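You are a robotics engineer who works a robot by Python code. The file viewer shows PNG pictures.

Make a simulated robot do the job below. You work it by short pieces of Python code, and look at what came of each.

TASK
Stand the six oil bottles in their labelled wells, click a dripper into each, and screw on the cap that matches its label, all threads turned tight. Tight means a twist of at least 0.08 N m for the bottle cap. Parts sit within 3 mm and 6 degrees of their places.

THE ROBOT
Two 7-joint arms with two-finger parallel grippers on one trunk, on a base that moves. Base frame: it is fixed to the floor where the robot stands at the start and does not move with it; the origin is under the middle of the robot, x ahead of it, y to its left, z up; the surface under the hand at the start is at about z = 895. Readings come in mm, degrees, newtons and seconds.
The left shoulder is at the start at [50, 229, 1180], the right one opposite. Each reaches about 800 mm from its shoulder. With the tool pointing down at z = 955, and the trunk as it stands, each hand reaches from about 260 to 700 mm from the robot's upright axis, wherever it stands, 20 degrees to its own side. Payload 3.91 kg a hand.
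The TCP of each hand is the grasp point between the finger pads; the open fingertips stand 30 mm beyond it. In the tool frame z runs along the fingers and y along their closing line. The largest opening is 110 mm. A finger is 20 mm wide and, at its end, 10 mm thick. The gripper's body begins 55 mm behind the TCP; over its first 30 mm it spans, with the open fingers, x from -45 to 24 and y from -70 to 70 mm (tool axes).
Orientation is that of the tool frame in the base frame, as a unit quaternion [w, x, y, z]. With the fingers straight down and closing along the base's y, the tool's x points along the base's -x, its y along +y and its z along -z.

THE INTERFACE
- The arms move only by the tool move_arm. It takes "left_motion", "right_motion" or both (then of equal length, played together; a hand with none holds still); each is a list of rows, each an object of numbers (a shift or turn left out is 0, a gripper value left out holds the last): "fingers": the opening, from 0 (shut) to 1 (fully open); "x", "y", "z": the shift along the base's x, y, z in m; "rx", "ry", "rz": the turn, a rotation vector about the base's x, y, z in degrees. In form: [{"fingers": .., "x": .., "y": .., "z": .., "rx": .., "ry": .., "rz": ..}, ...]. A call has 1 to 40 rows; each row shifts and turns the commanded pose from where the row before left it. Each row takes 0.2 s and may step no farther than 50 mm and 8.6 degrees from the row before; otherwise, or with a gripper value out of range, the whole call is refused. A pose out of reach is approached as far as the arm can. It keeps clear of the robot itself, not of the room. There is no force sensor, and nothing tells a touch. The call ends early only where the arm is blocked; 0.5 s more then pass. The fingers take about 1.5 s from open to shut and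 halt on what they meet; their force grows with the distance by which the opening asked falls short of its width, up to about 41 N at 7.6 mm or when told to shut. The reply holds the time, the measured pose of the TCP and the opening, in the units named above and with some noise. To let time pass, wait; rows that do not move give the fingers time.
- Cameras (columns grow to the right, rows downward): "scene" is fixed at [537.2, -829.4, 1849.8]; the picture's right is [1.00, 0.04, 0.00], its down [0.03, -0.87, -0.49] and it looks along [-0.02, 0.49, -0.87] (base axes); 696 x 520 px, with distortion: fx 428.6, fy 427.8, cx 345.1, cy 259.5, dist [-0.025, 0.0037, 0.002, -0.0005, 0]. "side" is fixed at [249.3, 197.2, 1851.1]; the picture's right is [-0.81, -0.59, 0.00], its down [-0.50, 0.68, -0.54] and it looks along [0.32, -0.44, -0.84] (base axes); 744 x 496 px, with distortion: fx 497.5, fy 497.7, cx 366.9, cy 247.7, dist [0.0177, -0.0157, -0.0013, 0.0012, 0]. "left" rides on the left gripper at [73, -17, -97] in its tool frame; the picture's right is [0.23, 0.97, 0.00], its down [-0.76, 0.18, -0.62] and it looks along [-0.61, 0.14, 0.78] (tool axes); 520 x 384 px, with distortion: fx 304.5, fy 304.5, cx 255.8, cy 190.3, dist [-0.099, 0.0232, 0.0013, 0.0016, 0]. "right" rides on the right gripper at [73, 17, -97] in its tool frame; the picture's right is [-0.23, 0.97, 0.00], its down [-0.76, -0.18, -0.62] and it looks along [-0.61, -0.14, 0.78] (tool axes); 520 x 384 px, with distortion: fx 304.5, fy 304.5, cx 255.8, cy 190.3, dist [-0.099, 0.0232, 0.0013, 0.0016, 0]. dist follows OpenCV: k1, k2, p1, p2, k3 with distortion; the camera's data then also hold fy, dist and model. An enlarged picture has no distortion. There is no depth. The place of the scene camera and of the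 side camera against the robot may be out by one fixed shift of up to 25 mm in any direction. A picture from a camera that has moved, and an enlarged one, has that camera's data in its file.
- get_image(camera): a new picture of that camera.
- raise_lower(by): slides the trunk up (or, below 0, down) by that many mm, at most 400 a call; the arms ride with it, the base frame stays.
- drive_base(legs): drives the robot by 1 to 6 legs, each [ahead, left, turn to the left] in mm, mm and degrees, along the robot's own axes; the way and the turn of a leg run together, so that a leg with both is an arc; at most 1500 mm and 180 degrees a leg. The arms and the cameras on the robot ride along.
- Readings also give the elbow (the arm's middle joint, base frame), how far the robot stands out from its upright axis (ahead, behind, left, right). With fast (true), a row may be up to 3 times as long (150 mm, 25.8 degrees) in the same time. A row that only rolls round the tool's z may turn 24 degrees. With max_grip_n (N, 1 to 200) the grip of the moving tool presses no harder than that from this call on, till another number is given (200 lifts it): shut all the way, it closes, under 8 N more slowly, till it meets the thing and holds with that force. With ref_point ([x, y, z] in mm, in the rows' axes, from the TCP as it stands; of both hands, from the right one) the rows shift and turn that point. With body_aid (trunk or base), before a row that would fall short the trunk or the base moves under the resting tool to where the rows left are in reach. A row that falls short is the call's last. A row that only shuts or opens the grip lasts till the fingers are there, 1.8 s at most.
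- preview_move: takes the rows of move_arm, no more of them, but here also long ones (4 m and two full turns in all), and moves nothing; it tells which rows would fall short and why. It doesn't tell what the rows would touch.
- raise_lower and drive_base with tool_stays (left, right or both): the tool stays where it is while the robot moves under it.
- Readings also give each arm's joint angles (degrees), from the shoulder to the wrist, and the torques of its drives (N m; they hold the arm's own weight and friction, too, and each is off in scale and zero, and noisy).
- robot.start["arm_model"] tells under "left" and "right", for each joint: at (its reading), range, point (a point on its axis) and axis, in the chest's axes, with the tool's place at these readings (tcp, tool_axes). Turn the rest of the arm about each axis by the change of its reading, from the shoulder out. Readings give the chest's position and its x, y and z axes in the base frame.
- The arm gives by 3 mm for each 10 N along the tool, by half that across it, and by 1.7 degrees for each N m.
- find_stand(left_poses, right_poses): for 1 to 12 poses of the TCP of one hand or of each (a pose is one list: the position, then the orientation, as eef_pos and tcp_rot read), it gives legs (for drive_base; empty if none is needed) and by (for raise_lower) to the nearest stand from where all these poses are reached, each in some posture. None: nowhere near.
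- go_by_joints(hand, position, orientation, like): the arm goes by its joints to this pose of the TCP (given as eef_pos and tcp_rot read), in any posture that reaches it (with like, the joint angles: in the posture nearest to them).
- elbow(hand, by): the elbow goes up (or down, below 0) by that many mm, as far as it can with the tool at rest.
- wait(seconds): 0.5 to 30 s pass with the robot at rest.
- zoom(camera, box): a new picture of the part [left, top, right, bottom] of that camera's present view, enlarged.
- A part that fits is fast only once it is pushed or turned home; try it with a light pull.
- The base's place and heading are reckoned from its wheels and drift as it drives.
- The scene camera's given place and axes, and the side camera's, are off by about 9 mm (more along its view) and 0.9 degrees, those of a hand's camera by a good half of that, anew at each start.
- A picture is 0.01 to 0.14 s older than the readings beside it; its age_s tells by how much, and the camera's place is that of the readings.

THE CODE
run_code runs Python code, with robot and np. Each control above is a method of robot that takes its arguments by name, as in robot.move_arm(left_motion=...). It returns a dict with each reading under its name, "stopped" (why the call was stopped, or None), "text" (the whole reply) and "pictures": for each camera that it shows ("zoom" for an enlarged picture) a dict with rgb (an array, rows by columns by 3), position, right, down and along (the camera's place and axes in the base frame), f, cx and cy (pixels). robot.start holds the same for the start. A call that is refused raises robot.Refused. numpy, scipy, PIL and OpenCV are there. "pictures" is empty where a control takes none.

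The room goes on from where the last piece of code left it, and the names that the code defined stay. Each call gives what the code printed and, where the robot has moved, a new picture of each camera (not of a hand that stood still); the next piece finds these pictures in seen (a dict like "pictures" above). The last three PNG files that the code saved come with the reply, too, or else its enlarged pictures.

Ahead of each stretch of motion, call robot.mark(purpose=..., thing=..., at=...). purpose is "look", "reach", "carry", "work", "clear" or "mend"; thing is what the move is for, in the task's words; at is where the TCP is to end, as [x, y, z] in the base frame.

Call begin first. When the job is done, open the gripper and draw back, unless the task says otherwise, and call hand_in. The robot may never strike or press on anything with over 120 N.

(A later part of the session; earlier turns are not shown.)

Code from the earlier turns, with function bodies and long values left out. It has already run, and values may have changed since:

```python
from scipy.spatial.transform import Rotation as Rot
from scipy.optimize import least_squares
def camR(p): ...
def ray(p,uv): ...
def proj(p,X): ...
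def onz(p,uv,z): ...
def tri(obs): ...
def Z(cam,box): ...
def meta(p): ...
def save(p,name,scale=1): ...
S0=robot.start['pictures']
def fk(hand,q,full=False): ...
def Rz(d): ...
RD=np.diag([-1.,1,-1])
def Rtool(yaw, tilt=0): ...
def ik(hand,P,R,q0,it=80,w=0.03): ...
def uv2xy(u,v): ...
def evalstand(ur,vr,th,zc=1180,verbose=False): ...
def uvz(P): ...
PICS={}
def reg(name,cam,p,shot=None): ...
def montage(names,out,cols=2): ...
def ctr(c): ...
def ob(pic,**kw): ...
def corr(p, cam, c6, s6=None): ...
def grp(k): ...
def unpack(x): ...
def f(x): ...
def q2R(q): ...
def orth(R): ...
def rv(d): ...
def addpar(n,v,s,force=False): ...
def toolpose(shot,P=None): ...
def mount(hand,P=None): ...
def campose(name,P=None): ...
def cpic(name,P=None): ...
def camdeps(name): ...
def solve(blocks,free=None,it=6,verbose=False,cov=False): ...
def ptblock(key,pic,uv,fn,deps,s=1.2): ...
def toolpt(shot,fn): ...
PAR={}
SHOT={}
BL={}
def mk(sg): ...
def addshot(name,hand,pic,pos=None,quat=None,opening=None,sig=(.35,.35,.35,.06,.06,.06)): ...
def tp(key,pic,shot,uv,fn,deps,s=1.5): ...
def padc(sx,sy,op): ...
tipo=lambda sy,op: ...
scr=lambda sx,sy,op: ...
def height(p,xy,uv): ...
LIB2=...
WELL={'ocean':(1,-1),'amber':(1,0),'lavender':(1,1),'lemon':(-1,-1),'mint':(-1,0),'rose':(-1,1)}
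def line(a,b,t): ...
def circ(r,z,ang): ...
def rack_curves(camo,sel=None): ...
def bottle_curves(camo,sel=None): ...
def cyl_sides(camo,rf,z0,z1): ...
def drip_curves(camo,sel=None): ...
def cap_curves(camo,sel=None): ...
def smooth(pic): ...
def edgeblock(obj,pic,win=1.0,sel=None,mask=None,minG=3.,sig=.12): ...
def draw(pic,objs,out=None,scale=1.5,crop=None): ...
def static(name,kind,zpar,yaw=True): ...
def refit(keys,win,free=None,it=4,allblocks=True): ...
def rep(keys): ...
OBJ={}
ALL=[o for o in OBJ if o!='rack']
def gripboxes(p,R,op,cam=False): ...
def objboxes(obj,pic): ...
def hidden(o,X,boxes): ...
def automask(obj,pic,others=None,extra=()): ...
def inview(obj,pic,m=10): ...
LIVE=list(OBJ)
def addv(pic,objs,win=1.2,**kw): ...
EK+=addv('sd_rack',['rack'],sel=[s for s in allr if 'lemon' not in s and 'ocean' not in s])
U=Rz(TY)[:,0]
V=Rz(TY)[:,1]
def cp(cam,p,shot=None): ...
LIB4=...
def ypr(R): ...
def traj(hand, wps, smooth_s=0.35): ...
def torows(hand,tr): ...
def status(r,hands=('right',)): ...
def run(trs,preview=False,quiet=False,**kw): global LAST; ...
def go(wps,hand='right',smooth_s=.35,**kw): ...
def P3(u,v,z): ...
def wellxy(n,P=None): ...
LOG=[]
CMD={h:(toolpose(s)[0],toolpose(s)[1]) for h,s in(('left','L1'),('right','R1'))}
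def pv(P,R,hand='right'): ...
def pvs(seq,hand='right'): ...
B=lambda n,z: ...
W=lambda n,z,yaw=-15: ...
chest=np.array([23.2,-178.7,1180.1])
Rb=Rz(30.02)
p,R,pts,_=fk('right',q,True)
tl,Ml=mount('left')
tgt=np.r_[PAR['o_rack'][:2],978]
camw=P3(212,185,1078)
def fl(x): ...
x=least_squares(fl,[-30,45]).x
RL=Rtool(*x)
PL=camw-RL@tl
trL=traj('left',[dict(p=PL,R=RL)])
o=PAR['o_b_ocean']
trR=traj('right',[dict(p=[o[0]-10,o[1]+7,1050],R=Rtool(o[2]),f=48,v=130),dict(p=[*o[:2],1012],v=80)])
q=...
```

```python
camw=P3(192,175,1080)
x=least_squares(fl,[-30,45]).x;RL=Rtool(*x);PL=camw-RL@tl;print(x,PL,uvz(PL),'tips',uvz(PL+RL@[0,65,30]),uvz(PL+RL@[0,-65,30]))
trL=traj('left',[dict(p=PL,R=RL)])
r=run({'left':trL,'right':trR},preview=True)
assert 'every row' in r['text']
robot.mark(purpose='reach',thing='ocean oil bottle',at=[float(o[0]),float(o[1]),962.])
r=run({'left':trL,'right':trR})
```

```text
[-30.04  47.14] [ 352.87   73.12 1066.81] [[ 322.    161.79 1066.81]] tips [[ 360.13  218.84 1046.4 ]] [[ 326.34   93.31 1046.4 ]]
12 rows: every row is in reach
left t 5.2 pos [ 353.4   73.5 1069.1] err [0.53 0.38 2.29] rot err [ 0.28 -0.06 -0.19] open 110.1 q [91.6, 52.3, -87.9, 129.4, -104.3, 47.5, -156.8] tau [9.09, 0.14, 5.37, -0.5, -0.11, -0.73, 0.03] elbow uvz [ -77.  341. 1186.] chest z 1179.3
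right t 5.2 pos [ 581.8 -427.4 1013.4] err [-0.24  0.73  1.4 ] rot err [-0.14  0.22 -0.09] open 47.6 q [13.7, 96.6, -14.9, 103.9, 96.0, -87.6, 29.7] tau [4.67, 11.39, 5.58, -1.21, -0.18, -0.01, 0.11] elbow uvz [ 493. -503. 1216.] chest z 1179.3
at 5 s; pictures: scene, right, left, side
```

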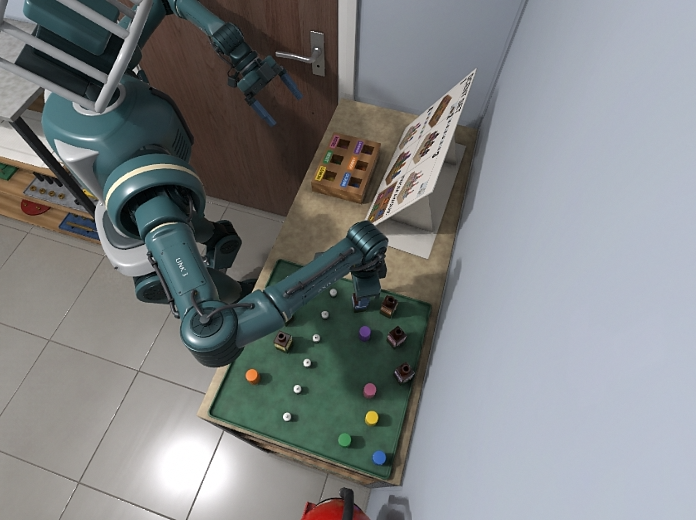

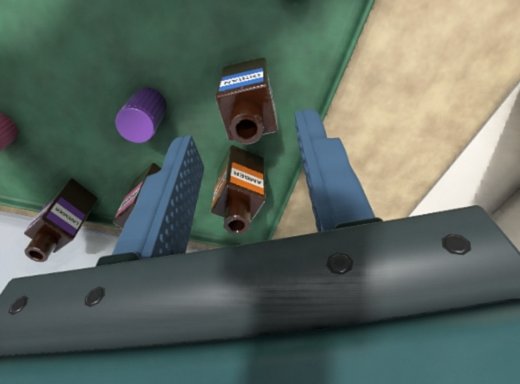

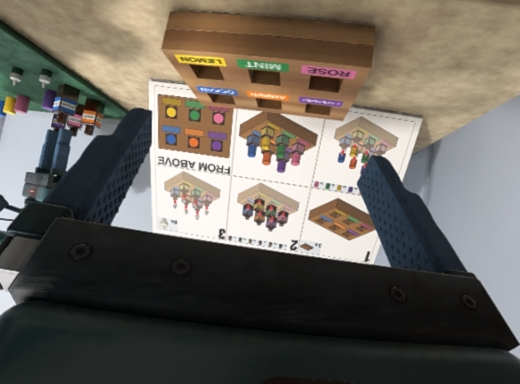

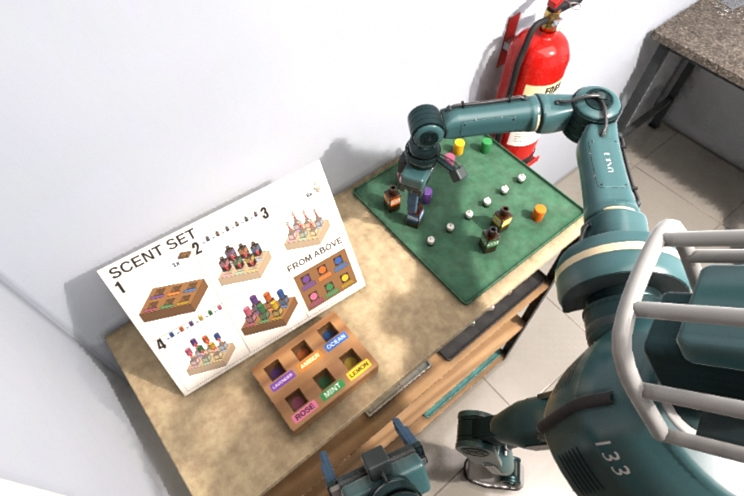

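```python
LIB5=r'''
NS={'left':1,'right':1};CUR={}
SIZE={'scene':(696,520),'side':(744,496),'left':(520,384),'right':(520,384)}
def newshot(hand,sig=(.4,.4,.4,.07,.07,.07)):
    NS[hand]+=1;n=hand[0].upper()+str(NS[hand]);p=robot.get_image(camera=hand)['pictures'][hand]
    addshot(n,hand,p,LAST[hand+'_eef_pos'],LAST[hand+'_tcp_rot'],LAST[hand+'_opening'],sig);reg(n+'full',hand,p,n);CUR[hand]=n;return n
reg('scenefull','scene',S0['scene']);reg('sidefull','side',S0['side'])
def zoomon(name,cam,X,margin=8):
    sh=CUR.get(cam);p=cpic((sh or cam)+'full');a=proj(p,X);W,H=SIZE[cam]
    lo=np.maximum(a.min(0)-margin,0);hi=np.minimum(a.max(0)+margin,[W,H]);c=(lo+hi)/2;h=np.maximum((hi-lo)/2,[W/12,H/12])
    h=np.array([max(h[0],h[1]*W/H),max(h[1],h[0]*H/W)]);h=np.minimum(h,[W/2,H/2]);c=np.clip(c,h,np.array([W,H])-h)
    reg(name,cam,Z(cam,[*(c-h),*(c+h)]),sh);return name
def corners(obj,pic=None):
    return np.array([c+R@(h*[i,j,k]) for c,R,h in objboxes(obj,pic) for i in(-1,1) for j in(-1,1) for k in(-1,1)])
def pad_curves(op):
    def cf(camo,sel=None):
        out=[];t=np.linspace(.1,.9,9)
        for s in(-1,1):
            out.append((f'tip{s}',lambda P,t,s=s:line((-9,s*(op/2+P['pad'][1]),P['pad'][2]),(9,s*(op/2+P['pad'][1]),P['pad'][2]),t),t,1.))
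        return out
    return cf
'''
open('lib5.py','w').write(LIB5);exec(LIB5)
sR=newshot('right');sL=newshot('left')
for s in (sR,sL): print(s,SHOT[s]['raw'][0],SHOT[s]['rd'][0])
zoomon(sR+'a','right',np.r_[corners('b_ocean'),corners('b_amber')]);zoomon(sR+'b','right',np.r_[corners('b_lavender'),corners('c_lavender')])
zoomon(sL+'a','left',corners('rack'));zoomon('sd_rack2','side',corners('rack'),2);zoomon('sc_rack2','scene',corners('rack'),2)
reg(sR+'f1','right',Z('right',[140,125,240,200]),sR);reg(sR+'f2','right',Z('right',[270,100,370,175]),sR)
montage([draw(sR+'a',ALL,scale=1.5),draw(sL+'a',['rack'],scale=1.5)],'a.png');save(PICS[sR+'f1']['p'],'b.png',1.5);save(PICS[sR+'f2']['p'],'c.png',1.5)
```

```text
R2 [ 582.61 -427.43 1012.2 ] [581.8, -427.4, 1013.4]
L2 [ 353.53   72.28 1067.68] [353.4, 73.5, 1069.1]
at 5 s; pictures: a.png, b.png, c.png
```

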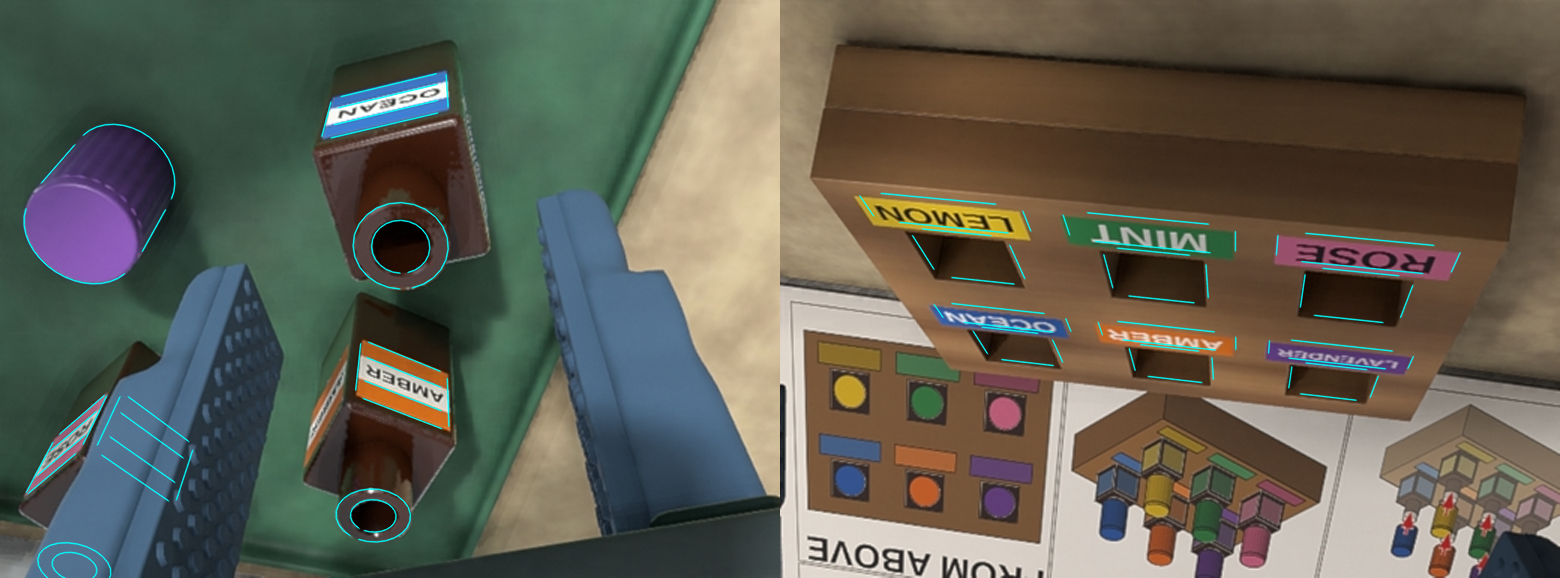

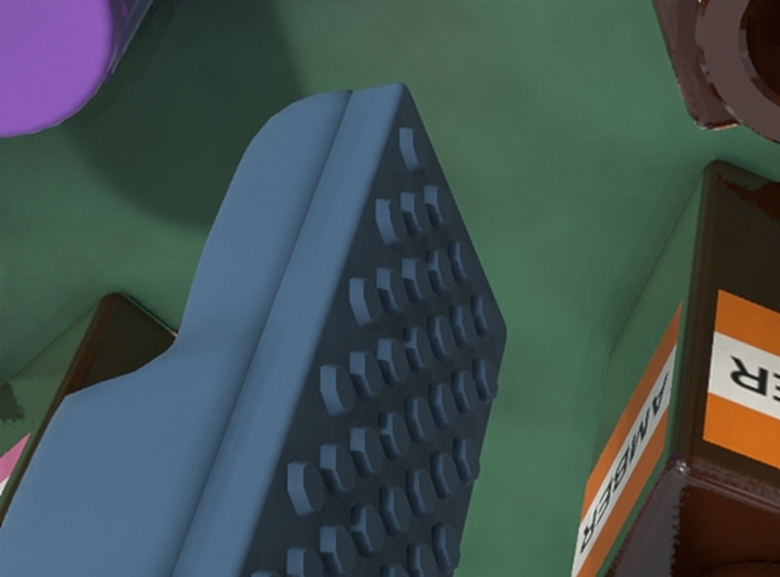

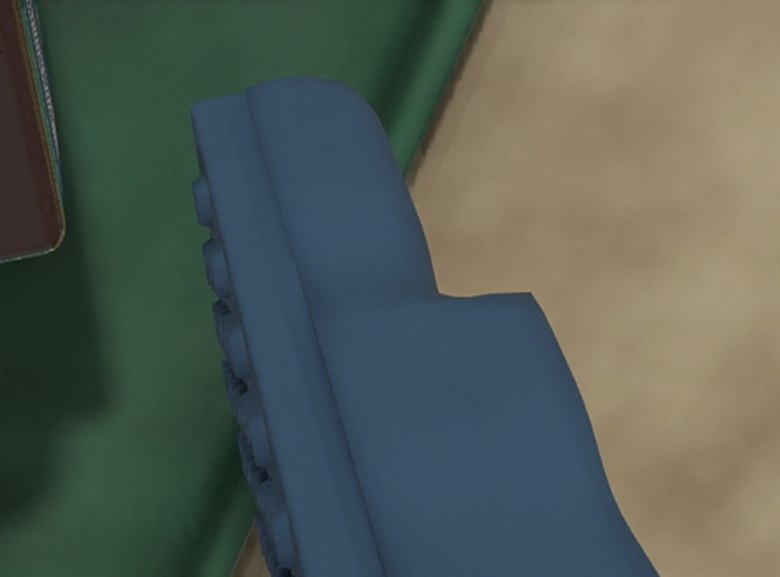

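```python
def labc(n): 
    i,j=WELL[n];return lambda P:np.r_[P['o_rack'][:2],P['z_w'][0]]+Rz(P['o_rack'][2])@[i*36-P['rackd'][3],j*62,0]
for n,c in dict(mint=[(1062,215),(1237,230),(1235,260),(1068,245)],rose=[(1279,236),(1463,252),(1450,281),(1275,265)],lemon=[(853,196),(1019,211),(1031,239),(875,225)]).items():
    ptblock(('tmp',n),'L2a',(ctr(c)-[780,0])/1.5-.17,labc(n),['o_rack','z_w','rackd'],1.)
tp('a','R2f1','R2',(406/1.5-.17,81/1.5-.17),padc(1,-1,47.7),['pad'],3);tp('b','R2f1','R2',(508/1.5-.17,332/1.5-.17),padc(-1,-1,47.7),['pad'],3);tp('a','R2f2','R2',(191/1.5-.17,103/1.5-.17),padc(1,1,47.7),['pad'],3)
new=addv('R2a',['b_ocean','b_amber','c_lavender'],.8)+addv('R2b',['b_lavender','c_lavender'],.8)+addv('sd_rack2',['rack'],.6)+addv('sc_rack2',['rack'],.6)
solve(BL.values(),it=4)
for k in [k for k in BL if k[0]=='tmp']: del BL[k]
new+=addv('L2a',['rack'],.7);EK+=new
SD=refit(new,.6);SD=refit(EK,.45)
def show(pre=('s_','cam_','z_','pad','o_rack')):
    for n in SD:
        if n.startswith(pre): print(n,PAR[n],SD[n])
show(('s_','cam_','z_','pad','o_rack','o_b_','rackd','botd'));rep(new)
for k,b in BL.items():
    if k[0]=='tp': print(k,b['r'])
montage([draw('R2a',ALL,scale=1.5),draw('L2a',['rack'],scale=1.5)],'a.png')
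```

```text
s_L1 [ 0.11 -0.18  0.39 -0.03 -0.05 -0.01] [0.3  0.31 0.29 0.05 0.05 0.05]
s_R1 [-0.37  0.23  0.16 -0.01 -0.01  0.01] [0.24 0.25 0.25 0.05 0.05 0.04]
cam_scene [ 13.81 -10.92  -4.8   -0.88   0.57  -0.81] [0.85 0.51 1.11 0.02 0.04 0.05]
cam_side [-6.69 -5.58  7.85  0.24 -0.1   0.12] [0.66 0.5  1.1  0.02 0.04 0.05]
cam_left [-4.47 -1.95 -8.61 -0.41  0.    0.36] [0.62 0.59 0.5  0.06 0.09 0.06]
cam_right [ 3.59  2.21  0.72 -0.19  0.33  0.08] [0.18 0.27 0.43 0.06 0.06 0.06]
z_n [970.34] [0.44]
z_c [934.9] [0.48]
z_w [938.94] [0.45]
pad [ 9.72  0.71 30.  ] [0.12 0.15 0.28]
rackd [71.94 61.9  15.92 26.82  7.99 24.96] [0.08 0.07 0.02 0.04 0.02 0.03]
botd [  8.69   5.3   15.13  12.62 -21.37 -28.57 -38.6  -45.81] [0.03 0.03 0.03 0.02 0.08 0.08 0.09 0.09]
o_rack [540.91 -11.98 -15.  ] [0.35 0.37 0.06]
o_b_ocean [ 581.53 -427.89   12.46] [0.34 0.32 0.14]
o_b_amber [ 650.42 -436.34  -26.87] [0.39 0.35 0.16]
o_b_rose [ 667.1  -510.58   40.14] [0.44 0.4  0.16]
o_b_mint [ 409.71 -467.13  -36.46] [0.35 0.34 0.14]
o_b_lemon [ 414.59 -533.03  -21.27] [0.39 0.39 0.13]
o_b_lavender [ 681.61 -590.85   34.46] [0.5  0.47 0.19]
z_f [917.63] [0.46]
s_R2 [-0.01 -0.02 -0.2   0.01  0.02 -0.  ] [0.3  0.3  0.28 0.05 0.06 0.05]
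s_L2 [ 0.33 -0.04 -0.52  0.07 -0.    0.08] [0.36 0.33 0.33 0.05 0.06 0.06]
('b_ocean', 'R2a') 101 med mm 0.05; ('b_amber', 'R2a') 97 med mm 0.03; ('c_lavender', 'R2a') 48 med mm 0.07; ('b_lavender', 'R2b') 102 med mm 0.07; ('c_lavender', 'R2b') 48 med mm 0.05; ('rack', 'sd_rack2') 432 med mm 0.06; ('rack', 'sc_rack2') 432 med mm 0.14; ('rack', 'L2a') 415 med mm 0.12; 
('tp', 'R1f1', 'a') [ 0.16 -0.62]
('tp', 'R1f1', 'b') [0.49 0.8 ]
('tp', 'R1f2', 'a') [0.29 0.32]
('tp', 'R1f2', 'b') [0.28 0.28]
('tp', 'sc_fR', 't') [ 1.63 -0.33]
('tp', 'sc_fL', 't') [ 2.38 -0.21]
('tp', 'sd_fR', 't') [-1.4 -2. ]
('tp', 'sc_fL', 'i') [ 1.8  -0.06]
('tp', 'sc_fL', 's1') [-0.23 -0.53]
('tp', 'sc_fL', 's2') [-1.56  0.  ]
('tp', 'sc_fR', 's1') [-1.07  1.34]
('tp', 'sc_fR', 's2') [ 1.14 -0.52]
('tp', 'sd_fR', 's1') [-0.51  0.12]
('tp', 'sd_fR', 's2') [0.6  0.16]
('tp', 'R2f1', 'a') [-0.81 -1.06]
('tp', 'R2f1', 'b') [-0.28 -0.58]
('tp', 'R2f2', 'a') [-1.31  0.18]
at 5 s; pictures: a.png
```

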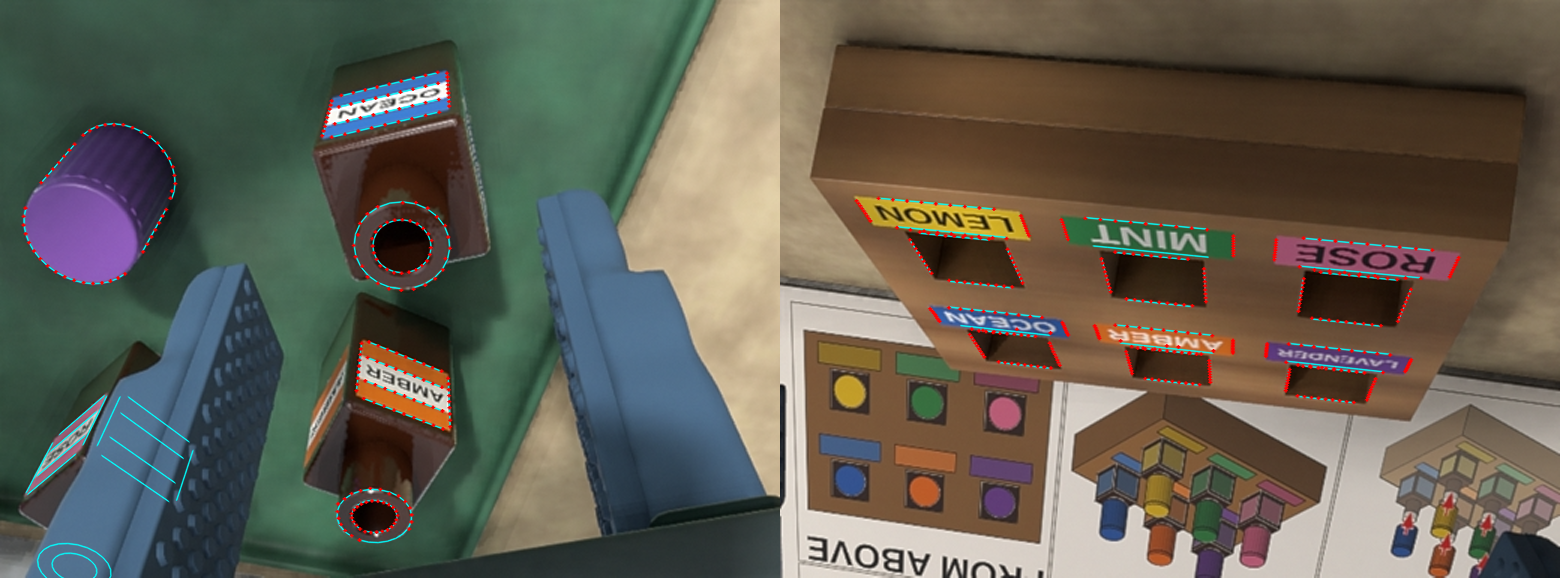

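```python
LIB2=LIB2.replace("pu,pv,w,lo,lu,lv=P['rackd']","pu,pv,w,lo,lu,lv,lz=P['rackd']").replace("[-lo,0,0.1]","[-lo,0,lz]");exec(LIB2)
rd=PAR['rackd'].copy();addpar('rackd',[72,62,16,27,8,25,.4],[.3,.3,.3,.5,.3,.3,.6],True);PAR['rackd'][:6]=rd
SD=refit([k for k in EK if k[1]=='rack'],.5);SD=refit([k for k in EK if k[1]=='rack'],.45);show(('z_','rackd','o_rack','cam_'));rep([k for k in EK if k[1]=='rack'])
def resync(hand='right'):
    # take the pose as measured in the last picture for the pose commanded
    p,R=toolpose(CUR[hand]);print('resync',p-CMD[hand][0],Rot.from_matrix(R@CMD[hand][1].T).as_rotvec(degrees=True));CMD[hand]=(p,R)
resync()
o=PAR['o_b_ocean'];ZG=PAR['z_n'][0]-8
tr=traj('right',[dict(p=[*o[:2],ZG],R=Rtool(o[2]),v=90)])
tr.append((tr[-1][0],tr[-1][1],0))
r=run({'right':tr},max_grip_n=20)
```

```text
cam_scene [ 15.18 -10.45  -4.92  -0.86   0.49  -0.8 ] [0.85 0.5  1.06 0.02 0.04 0.05]
cam_side [-6.49 -5.22  7.85  0.25 -0.11  0.1 ] [0.66 0.5  1.04 0.02 0.04 0.05]
cam_left [-4.73 -1.35 -8.63 -0.3   0.06  0.36] [0.61 0.59 0.49 0.07 0.09 0.06]
cam_right [ 3.59  2.32  0.79 -0.15  0.33  0.06] [0.18 0.27 0.42 0.06 0.06 0.06]
z_n [970.12] [0.44]
z_c [934.7] [0.47]
z_w [938.62] [0.45]
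rackd [71.94 61.91 15.92 26.9   8.   24.95  0.57] [0.08 0.07 0.02 0.04 0.02 0.03 0.04]
o_rack [540.75 -11.93 -14.97] [0.35 0.36 0.06]
z_f [917.44] [0.46]
('rack', 'R1f2') 105 med mm 0.11; ('rack', 'L1') 420 med mm 0.08; ('rack', 'sc_rack') 324 med mm 0.06; ('rack', 'sd_rack') 288 med mm 0.06; ('rack', 'sd_rack2') 432 med mm 0.06; ('rack', 'sc_rack2') 432 med mm 0.04; ('rack', 'L2a') 417 med mm 0.09; 
resync [0.12 0.61 0.49] [-0.12  0.19 -0.02]
right t 7.6 pos [ 579.8 -428.8  960.6] err [-1.77 -0.87 -1.52] rot err [ 0.25 -0.2   0.04] open 29.4 q [11.6, 95.8, -21.3, 104.3, 93.2, -78.9, 29.9] tau [5.19, 12.41, 5.21, -1.15, -0.05, 0.14, 0.08] elbow uvz [ 495. -502. 1208.] chest z 1179.3
at 8 s; pictures: scene, right, side
```

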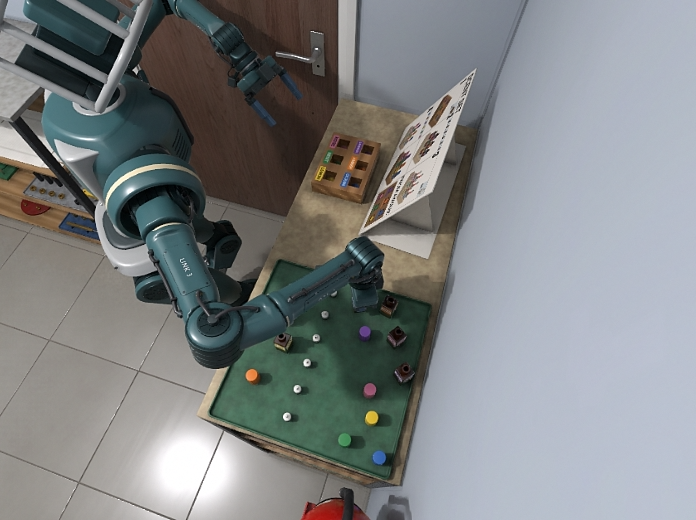

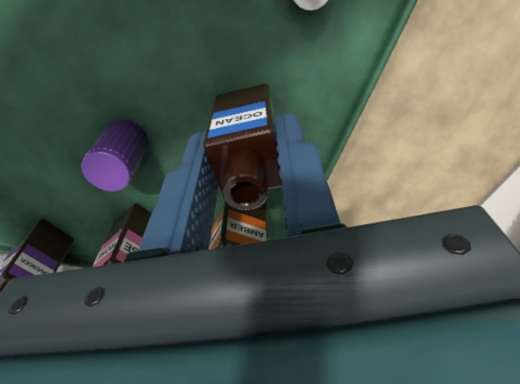

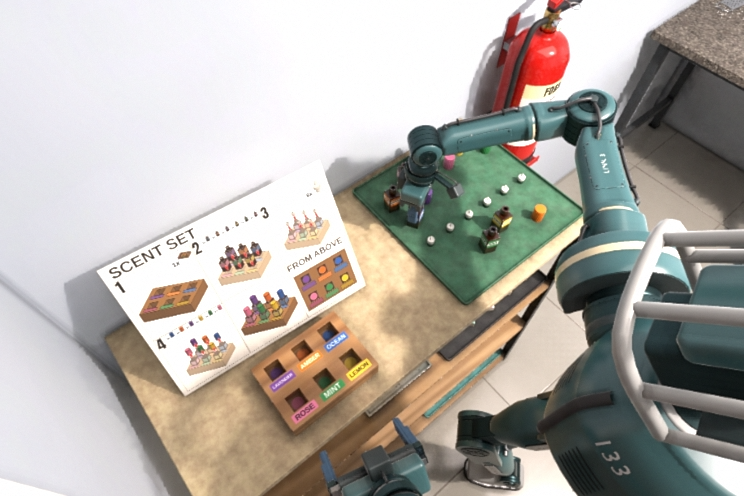

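```python
LIB6=r'''
def reg(name,cam,p,shot=None):
    PICS[name]=dict(cam=cam,p=p,shot=shot,rshot=CUR.get('right'));return p
def held(name,kind,t,R,sig):
    pn='h_'+name;addpar(pn,np.r_[t,0,0,0],sig,True)
    def pose(P,pic):
        p,Rt=toolpose(PICS[pic]['rshot'] if pic else CUR['right'],P);h=P[pn];return p+Rt@h[:3],Rt@rv(h[3:])@R
    OBJ[name]=dict(kind=kind,deps=lambda pic:[pn,'s_'+PICS[pic]['rshot']],pose=pose,R=R,pn=pn)
def inhand(name): h=PAR['h_'+name];return h[:3],rv(h[3:])@OBJ[name]['R']
def grab(src,name,sig=(2,2,2,2,2,2)):
    t,R=OBJ[src]['pose'](PAR,None);p,Rt=toolpose(CUR['right']);tt=Rt.T@(t-p);tt[1]=0
    Ro=Rt.T@R
    if OBJ[src]['kind']=='bot':
        k=min(range(4),key=lambda k:Rot.from_matrix(Ro@Rz(90*k)@RD).magnitude());Ro=Ro@Rz(90*k)
    else: Ro=Rt.T@Rz(ypr(Rt)[0])
    held(name,OBJ[src]['kind'],tt,Ro,sig);LIVE.remove(src);LIVE.append(name)
def local(keys,free,wins=(1.5,.8,.5)):
    for w in wins:
        for k in keys:
            if k in BL: edgeblock(k[1],k[2],w,**BL[k]['spec'])
        sd=solve([BL[k] for k in keys if k in BL],free=free,it=5)
    return sd
def rbox(sh=None):
    sh=sh or CUR['right'];return gripboxes(*toolpose(sh),SHOT[sh]['open'],True)
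'''
open('lib6.py','w').write(LIB6);exec(LIB6)
s=newshot('right');print(SHOT[s]['raw'][0],SHOT[s]['rd'][0])
grab('b_ocean','hb_ocean')
zoomon(s+'a','right',corners('hb_ocean'),12);zoomon(s+'b','right',np.r_[corners('b_lavender'),corners('c_lavender')])
k1=addv(s+'a',['hb_ocean'],1.5);k2=addv(s+'b',['b_lavender','c_lavender'],1.5)
sd=local(k1+k2,['s_'+s,'h_hb_ocean']);print(PAR['s_'+s],toolpose(s)[0],PAR['h_hb_ocean'],sd);rep(k1+k2)
t,R=inhand('hb_ocean');print(t,Rot.from_matrix(R@RD).as_rotvec(degrees=True))
montage([draw(s+'a',LIVE,scale=1.5),draw(s+'b',LIVE,scale=1.5)],'a.png')
```

```text
[ 581.02 -428.76  963.02] [579.8, -428.8, 960.6]
[ 0.84  0.23 -0.    0.02  0.01  0.08] [ 581.2  -428.5   961.77] [-0.3   0.01 -8.57 -0.09 -0.17 -0.32] {'s_R3': array([0.18, 0.16, 0.23, 0.06, 0.06, 0.05]), 'h_hb_ocean': array([0.29, 0.13, 0.42, 0.26, 0.26, 0.4 ])}
('hb_ocean', 'R3a') 97 med mm 0.03; ('b_lavender', 'R3b') 18 med mm 0.04; ('c_lavender', 'R3b') 48 med mm 0.07; 
[-0.3   0.01 -8.57] [ 0.1   0.14 -0.37]
at 8 s; pictures: a.png
```

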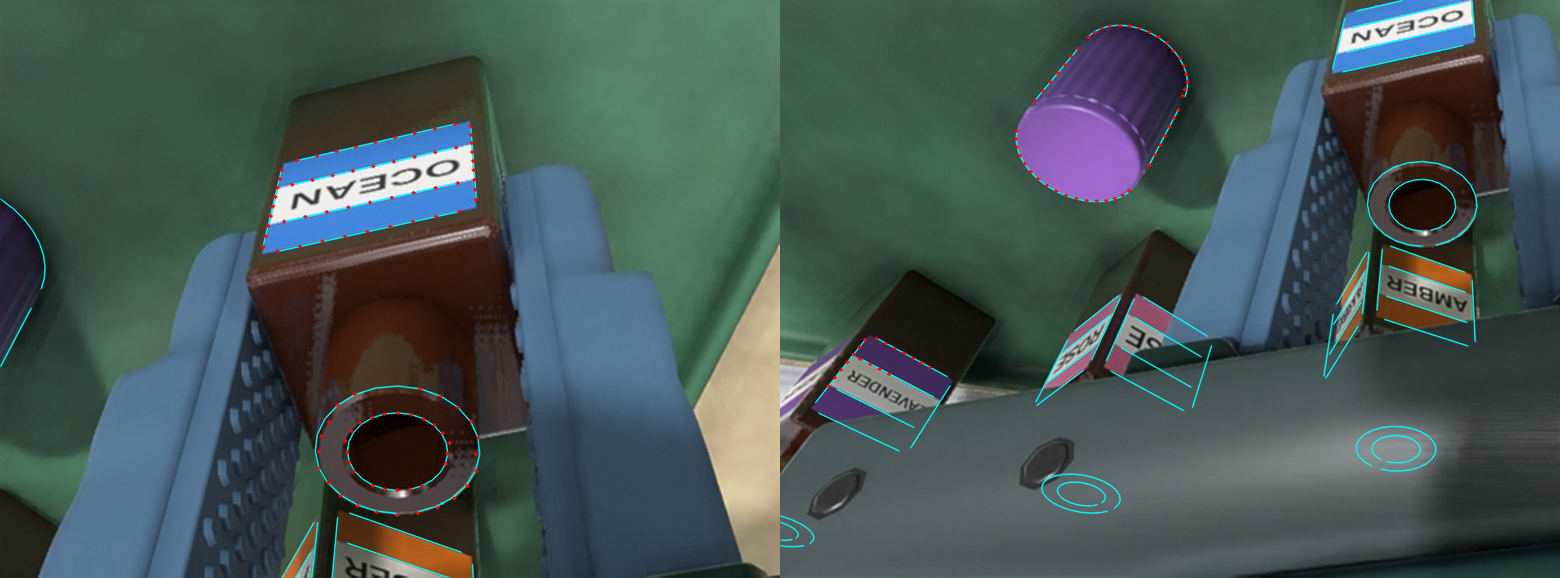

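```python
scf=cpic('scenefull');sdf=cpic('sidefull')
for nm,a_,b_ in [('TR',(428,194),(321,160)),('TL',(476,69),(97,270)),('BR',(360,234),(366,284))]:
    X,res=tri([(scf,a_),(sdf,b_)]);print(nm,uvz(X),res)
print('BL',uvz(onz(sdf,(184,393),897)))
def resync(hand='right',g=1.):
    p,R=toolpose(CUR[hand]);e=p-CMD[hand][0];er=Rot.from_matrix(R@CMD[hand][1].T).as_rotvec(degrees=True);print('resync',e,er)
    CMD[hand]=(CMD[hand][0]+g*e,rv(g*er)@CMD[hand][1])
resync(g=.6)
HB=70.6
def place_pose(name,xy,ztop,yaw):
    t,R=inhand(name);Rt=Rz(yaw)@R.T;return np.r_[xy,ztop]-Rt@t,Rt
Pp,Rp=place_pose('hb_ocean',wellxy('ocean'),PAR['z_w'][0]+HB+6,PAR['o_rack'][2]);print(Pp,ypr(Rp))
p0,R0=CMD['right']
wps=[dict(p=p0+[0,0,45],v=150),dict(p=p0+[0,0,72]-15*U+20*V),dict(p=P3(580,-110,1040),R=Rp),dict(p=Pp+[0,0,25]),dict(p=Pp,v=70)]
r=go(wps,preview=True);assert 'every row' in r['text']
robot.mark(purpose='carry',thing='ocean oil bottle',at=[float(x) for x in Pp-[0,0,28]])
r=go(wps)
```

```text
TR [[ 758.56  -84.69 1157.28]] [2.84 2.84]
TL [[ 790.73  336.73 1158.41]] [1.81 1.81]
BR [[615.   -69.69 904.16]] [2.82 2.82]
BL [[648.63 347.58 897.  ]]
resync [-0.38 -0.56 -0.35] [ 0.27 -0.25  0.03]
[ 559.24  -80.94 1006.65] [-15.33   0.14   0.1 ]
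14 rows: every row is in reach
right t 10.7 pos [ 558.3  -80.4 1006.9] err [-0.94  0.54  0.25] rot err [ 0.01 -0.2   0.16] open 29.4 q [82.5, 36.7, -75.2, 88.7, 83.4, -99.9, 95.9] tau [13.51, 0.09, 5.87, -0.12, -0.17, 0.11, 0.07] elbow uvz [ 567. -229. 1148.] chest z 1175.4
at 11 s; pictures: scene, right, side
```

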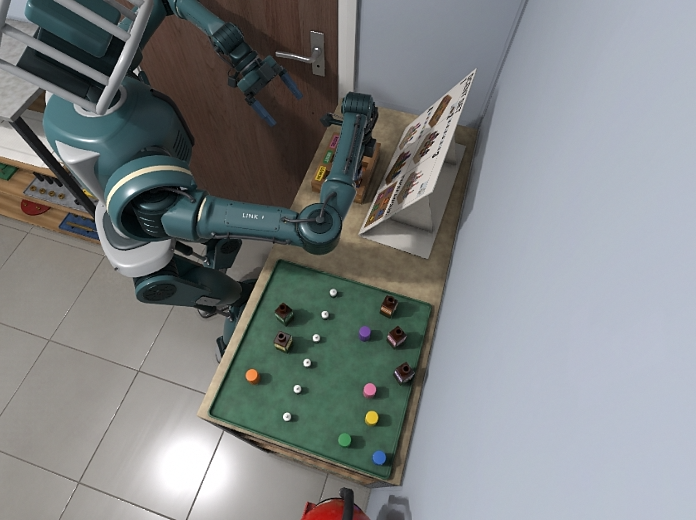

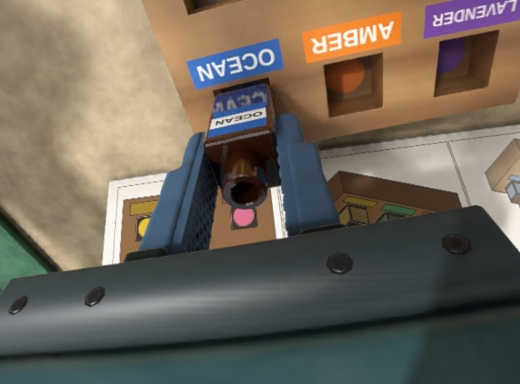

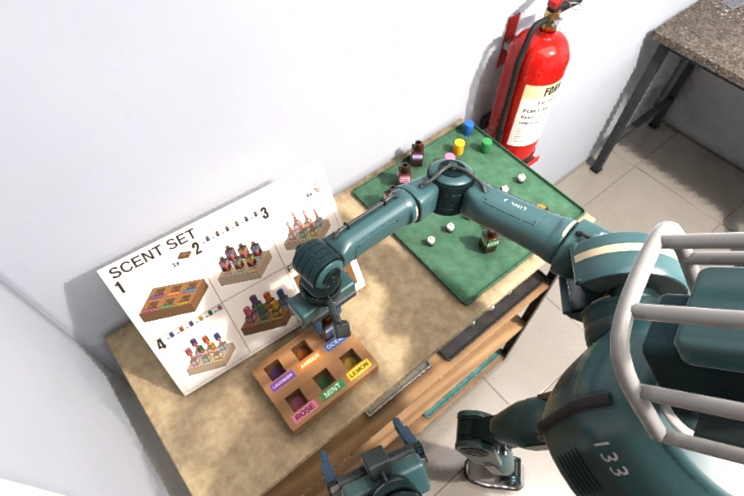

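```python
LIB7=r'''
SIGS=(.6,.6,.6,.1,.1,.1)
def leftshot():
    prev=toolpose(CUR['left']);s=newshot('left',SIGS);SHOT[s]['p'],SHOT[s]['R']=prev;addpar('s_'+s,np.zeros(6),(.4,.4,.4,.05,.05,.05),True);return s
def rightshot():
    s=newshot('right',SIGS);S=SHOT[s];p,R=CMD['right']
    if np.linalg.norm(S['p']-p)<3: S['p']=(S['p']+p)/2;addpar('s_'+s,np.zeros(6),(.5,.5,.5,.1,.1,.1),True)
    return s
def wellbox(n,z0=-3,z1=3,h=30):
    return np.array([[*(wellxy(n)+(i*h*U+j*h*V)[:2]),PAR['z_w'][0]+z] for i in(-1,1) for j in(-1,1) for z in(z0,z1)])
NOV=lambda n:True
def look_place(h,n):
    s=rightshot();l=leftshot()
    zoomon(s+'a','right',corners(h),14);reg(s+'b','right',Z('right',[70,0,400,190]),s)
    zoomon(l+'a','left',np.r_[corners(h),wellbox(n)],6);zoomon(l+'b','left',np.r_[corners('rack')[1::2]],2)
    ks=addv(s+'a',[h],1.)+addv(s+'b',['rack'],1.5,others=[o for o in LIVE if o!='rack'])+addv(l+'b',['rack'],1.,extra=rbox())
    free=['s_'+s,'s_'+l,'h_'+h]
    local(ks,free,(1.2,.7))
    ks+=addv(l+'a',[h,'rack'],1.,extra=rbox()[4:] )
    sd=local(ks,free,(1.,.5));rep(ks)
    return s,l,ks
def bottle_vs_well(h,n):
    t,R=OBJ[h]['pose'](PAR,None);b=t+R@[0,0,-HB];Rr=Rz(PAR['o_rack'][2]);w=np.r_[wellxy(n),PAR['z_w'][0]]
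    e=Rot.from_matrix(Rr.T@R).as_euler('ZYX',degrees=True);e[0]=(e[0]+45)%90-45
    print('bottom vs well (u,v,z)',Rr.T@(b-w),'top',Rr.T@(t-w),'yaw,tilts',e,'inhand',PAR['h_'+h])
    return Rr.T@(b-w),e
'''
open('lib7.py','w').write(LIB7);exec(LIB7)
s,l,ks=look_place('hb_ocean','ocean');bottle_vs_well('hb_ocean','ocean');print(PAR['s_'+s],PAR['s_'+l],toolpose(s)[0]-CMD['right'][0])
montage([draw(s+'b',LIVE,scale=1.5),draw(l+'a',LIVE,scale=1.5)],'a.png')
```

```text
('hb_ocean', 'R4a') 97 med mm 0.03; ('rack', 'R4b') 120 med mm 0.03; ('rack', 'L3b') 400 med mm 0.1; ('hb_ocean', 'L3a') 133 med mm 0.12; ('rack', 'L3a') 113 med mm 0.08; 
bottom vs well (u,v,z) [-0.39  0.6   6.58] top [-0.82  0.22 77.18] yaw,tilts [ 0.41 -0.35  0.31] inhand [-0.15 -0.04 -8.67 -0.33 -0.36 -0.59]
[-0.33  0.32  0.44 -0.06  0.03 -0.06] [ 0.35 -0.21  0.47  0.03 -0.04 -0.02] [-0.55  0.43  0.47]
at 11 s; pictures: a.png
```

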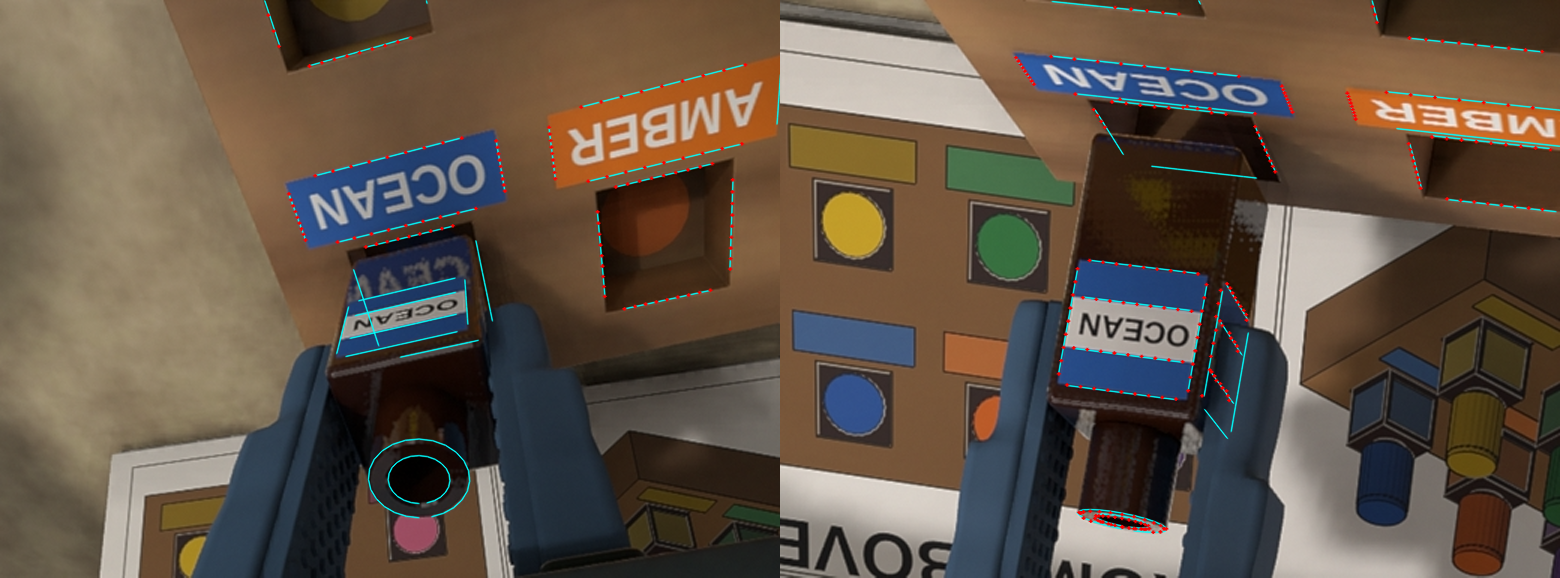

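```python
LIB7=LIB7.replace("extra=rbox()[4:] )","extra=rbox())");exec(LIB7)
EK+=[k for k in ks if k[2][0]=='R' or k[1]=='rack'];BL.pop(('e','hb_ocean','L3a'))
resync(g=1.)
WD=22.2
def insert_wps(h,n,extra=0.):
    Pf,Rf=place_pose(h,wellxy(n),PAR['z_w'][0]+HB-WD-extra,PAR['o_rack'][2]);p0=CMD['right'][0]
    return [dict(p=[Pf[0],Pf[1],p0[2]-3],R=Rf,t=.25),dict(p=Pf+[0,0,17],v=25),dict(p=Pf,v=45)]
r=go(insert_wps('hb_ocean','ocean'),smooth_s=.2)
s,l,ks=look_place('hb_ocean','ocean');bottle_vs_well('hb_ocean','ocean');print(toolpose(s)[0]-CMD['right'][0])
montage([draw(s+'b',LIVE,scale=1.5),draw(l+'a',LIVE,scale=1.5)],'a.png')
```

```text
resync [-0.55  0.43  0.47] [ 0.02 -0.17  0.14]
right t 12.1 pos [559.  -79.8 979.5] err [-0.36  1.17  1.15] rot err [-0.3   0.2  -0.14] open 29.4 q [79.8, 36.5, -76.1, 88.1, 81.6, -97.8, 95.8] tau [11.42, 1.11, 4.64, 0.09, -0.26, 0.4, 0.12] elbow uvz [ 569. -232. 1134.] chest z 1175.5
('hb_ocean', 'R5a') 98 med mm 0.04; ('rack', 'R5b') 109 med mm 0.04; ('rack', 'L4b') 394 med mm 0.11; ('hb_ocean', 'L4a') 115 med mm 0.15; ('rack', 'L4a') 115 med mm 0.08; 
bottom vs well (u,v,z) [ -0.19  -0.58 -20.47] top [-0.15 -0.14 50.13] yaw,tilts [-0.1   0.03 -0.35] inhand [-0.07 -0.03 -8.73 -0.35 -0.35 -0.61]
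[-0.12 -0.18  1.67]
at 12 s; pictures: scene, right, side, a.png
```

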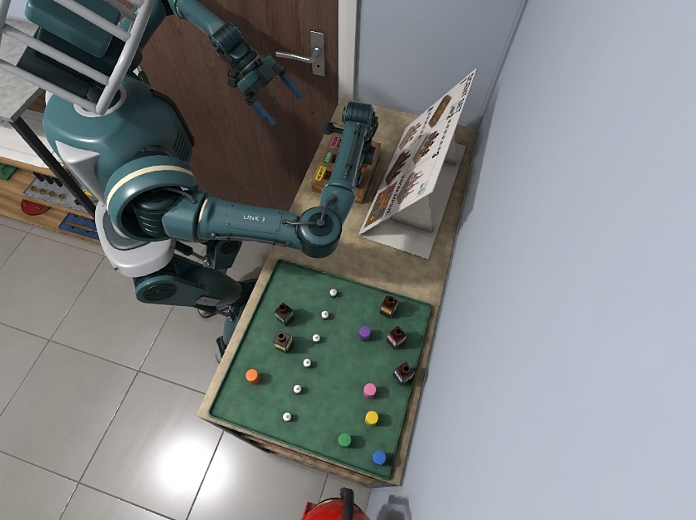

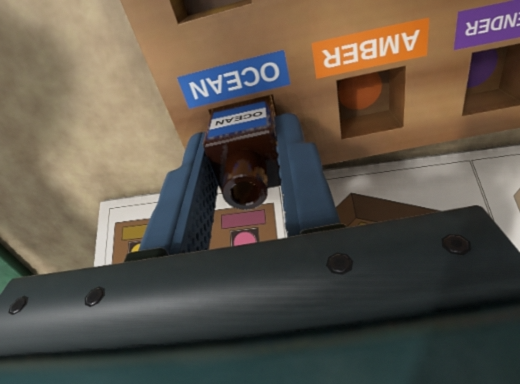

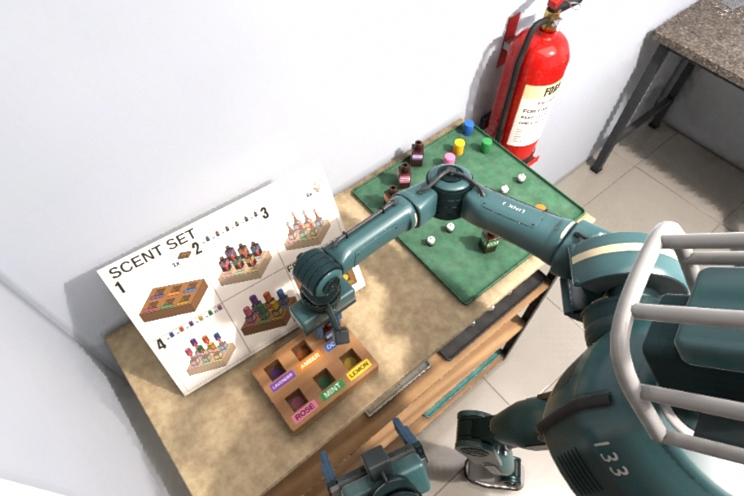

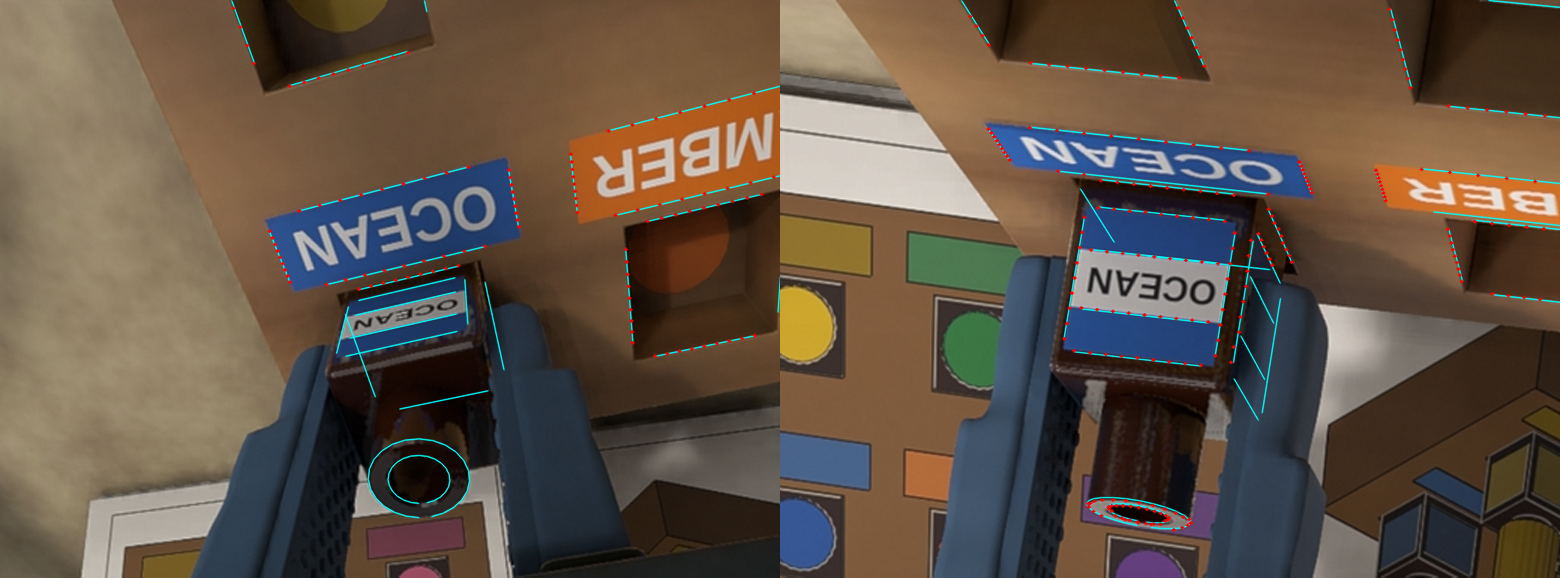

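```python
EK+=[k for k in ks if k[2][0]=='R' or k[1]=='rack'];BL.pop(('e','hb_ocean','L4a'),None)
addpar('z_wb',PAR['z_w'][0]+50.2,1.);WD=20.4
def settle(h,n):
    t,R=OBJ[h]['pose'](PAR,None);yw=(np.degrees(np.arctan2(R[1,0],R[0,0]))+15+45)%90-45-15
    addpar('o_wb_'+n,[*(t-35*R[:,2])[:2],yw],[.7,.7,1.5],True);static('wb_'+n,'bot','z_wb');LIVE.remove(h);LIVE.append('wb_'+n)
settle('hb_ocean','ocean')
def release_tr(op,lift=1.):
    p,R=CMD['right'];return [(p+[0,0,lift*.5],R,op),(p+[0,0,lift],R,op)]
def chain(pre,wps,smooth_s=.35):
    keep=CMD['right'];CMD['right']=pre[-1][:2]
    try: return pre+traj('right',wps,smooth_s)
    finally: CMD['right']=keep
def bottle_grasp(n,yaw,tilt=0):
    o=PAR['o_b_'+n];R=Rtool(yaw,tilt);c=np.r_[o[:2],PAR['z_n'][0]-27.5]
    return c-R[:,2]*19.5,R
def reach_bottle(n,yaw,tilt=0,via=(585,-110)):
    Pg,Rg=bottle_grasp(n,yaw,tilt);p0,R0=CMD['right']
    robot.mark(purpose='clear',thing='oil bottle in its well',at=[float(x) for x in p0+[0,0,55]])
    pre=release_tr(48)
    wps=[dict(p=p0+[0,0,42],v=130),dict(p=p0+[0,0,62]-25*V),dict(p=P3(*via,1038)),dict(p=Pg+[0,0,66]-(Pg-P3(*via,Pg[2]))*12/np.linalg.norm(Pg-P3(*via,Pg[2])),R=Rg),dict(p=Pg+[0,0,42],v=130),dict(p=Pg,v=90)]
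    tr=chain(pre,wps);tr.append((Pg,Rg,0))
    r=run({'right':tr},preview=True);assert 'every row' in r['text']
    return tr,Pg
tr,Pg=reach_bottle('amber',PAR['o_b_amber'][2])
robot.mark(purpose='reach',thing='amber oil bottle',at=[float(x) for x in Pg])
r=run({'right':tr})
def look_grasp(src,h,refs,sig=(2,2,2,2,2,2)):
    s=rightshot();grab(src,h,sig);zoomon(s+'a','right',corners(h),14);reg(s+'b','right',Z('right',[0,0,520,270]),s)
    k1=addv(s+'a',[h],1.5);k2=addv(s+'b',[o for o in refs if o in LIVE and inview(o,s+'b')],1.2)
    sd=local(k1+k2,['s_'+s,'h_'+h]);rep(k1+k2);t,R=inhand(h);print('in hand',t,PAR['h_'+h][3:],'arm off',toolpose(s)[0]-CMD['right'][0]);return s,k1+k2
s,ks=look_grasp('b_amber','hb_amber',ALL)
montage([draw(s+'a',LIVE,scale=1.5),draw(s+'b',LIVE,scale=1.5)],'a.png')
```

```text
19 rows: every row is in reach
right t 17.8 pos [ 651.7 -438.4  961.9] err [ 1.23 -2.03 -0.22] rot err [ 0.05  0.22 -0.2 ] open 29.4 q [67.9, 81.1, -68.8, 84.5, 87.1, -89.1, 59.7] tau [7.02, 5.28, 5.52, -0.12, -0.11, 0.05, 0.1] elbow uvz [ 527. -462. 1158.] chest z 1177.2
('hb_amber', 'R6a') 99 med mm 0.02; ('c_rose', 'R6b') 29 med mm 0.15; ('c_lavender', 'R6b') 48 med mm 0.07; 
in hand [ 1.52 -0.17 -8.01] [-0.09 -0.14 -0.2 ] arm off [ 1.48 -0.31 -0.02]
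at 18 s; pictures: scene, right, side, a.png
```

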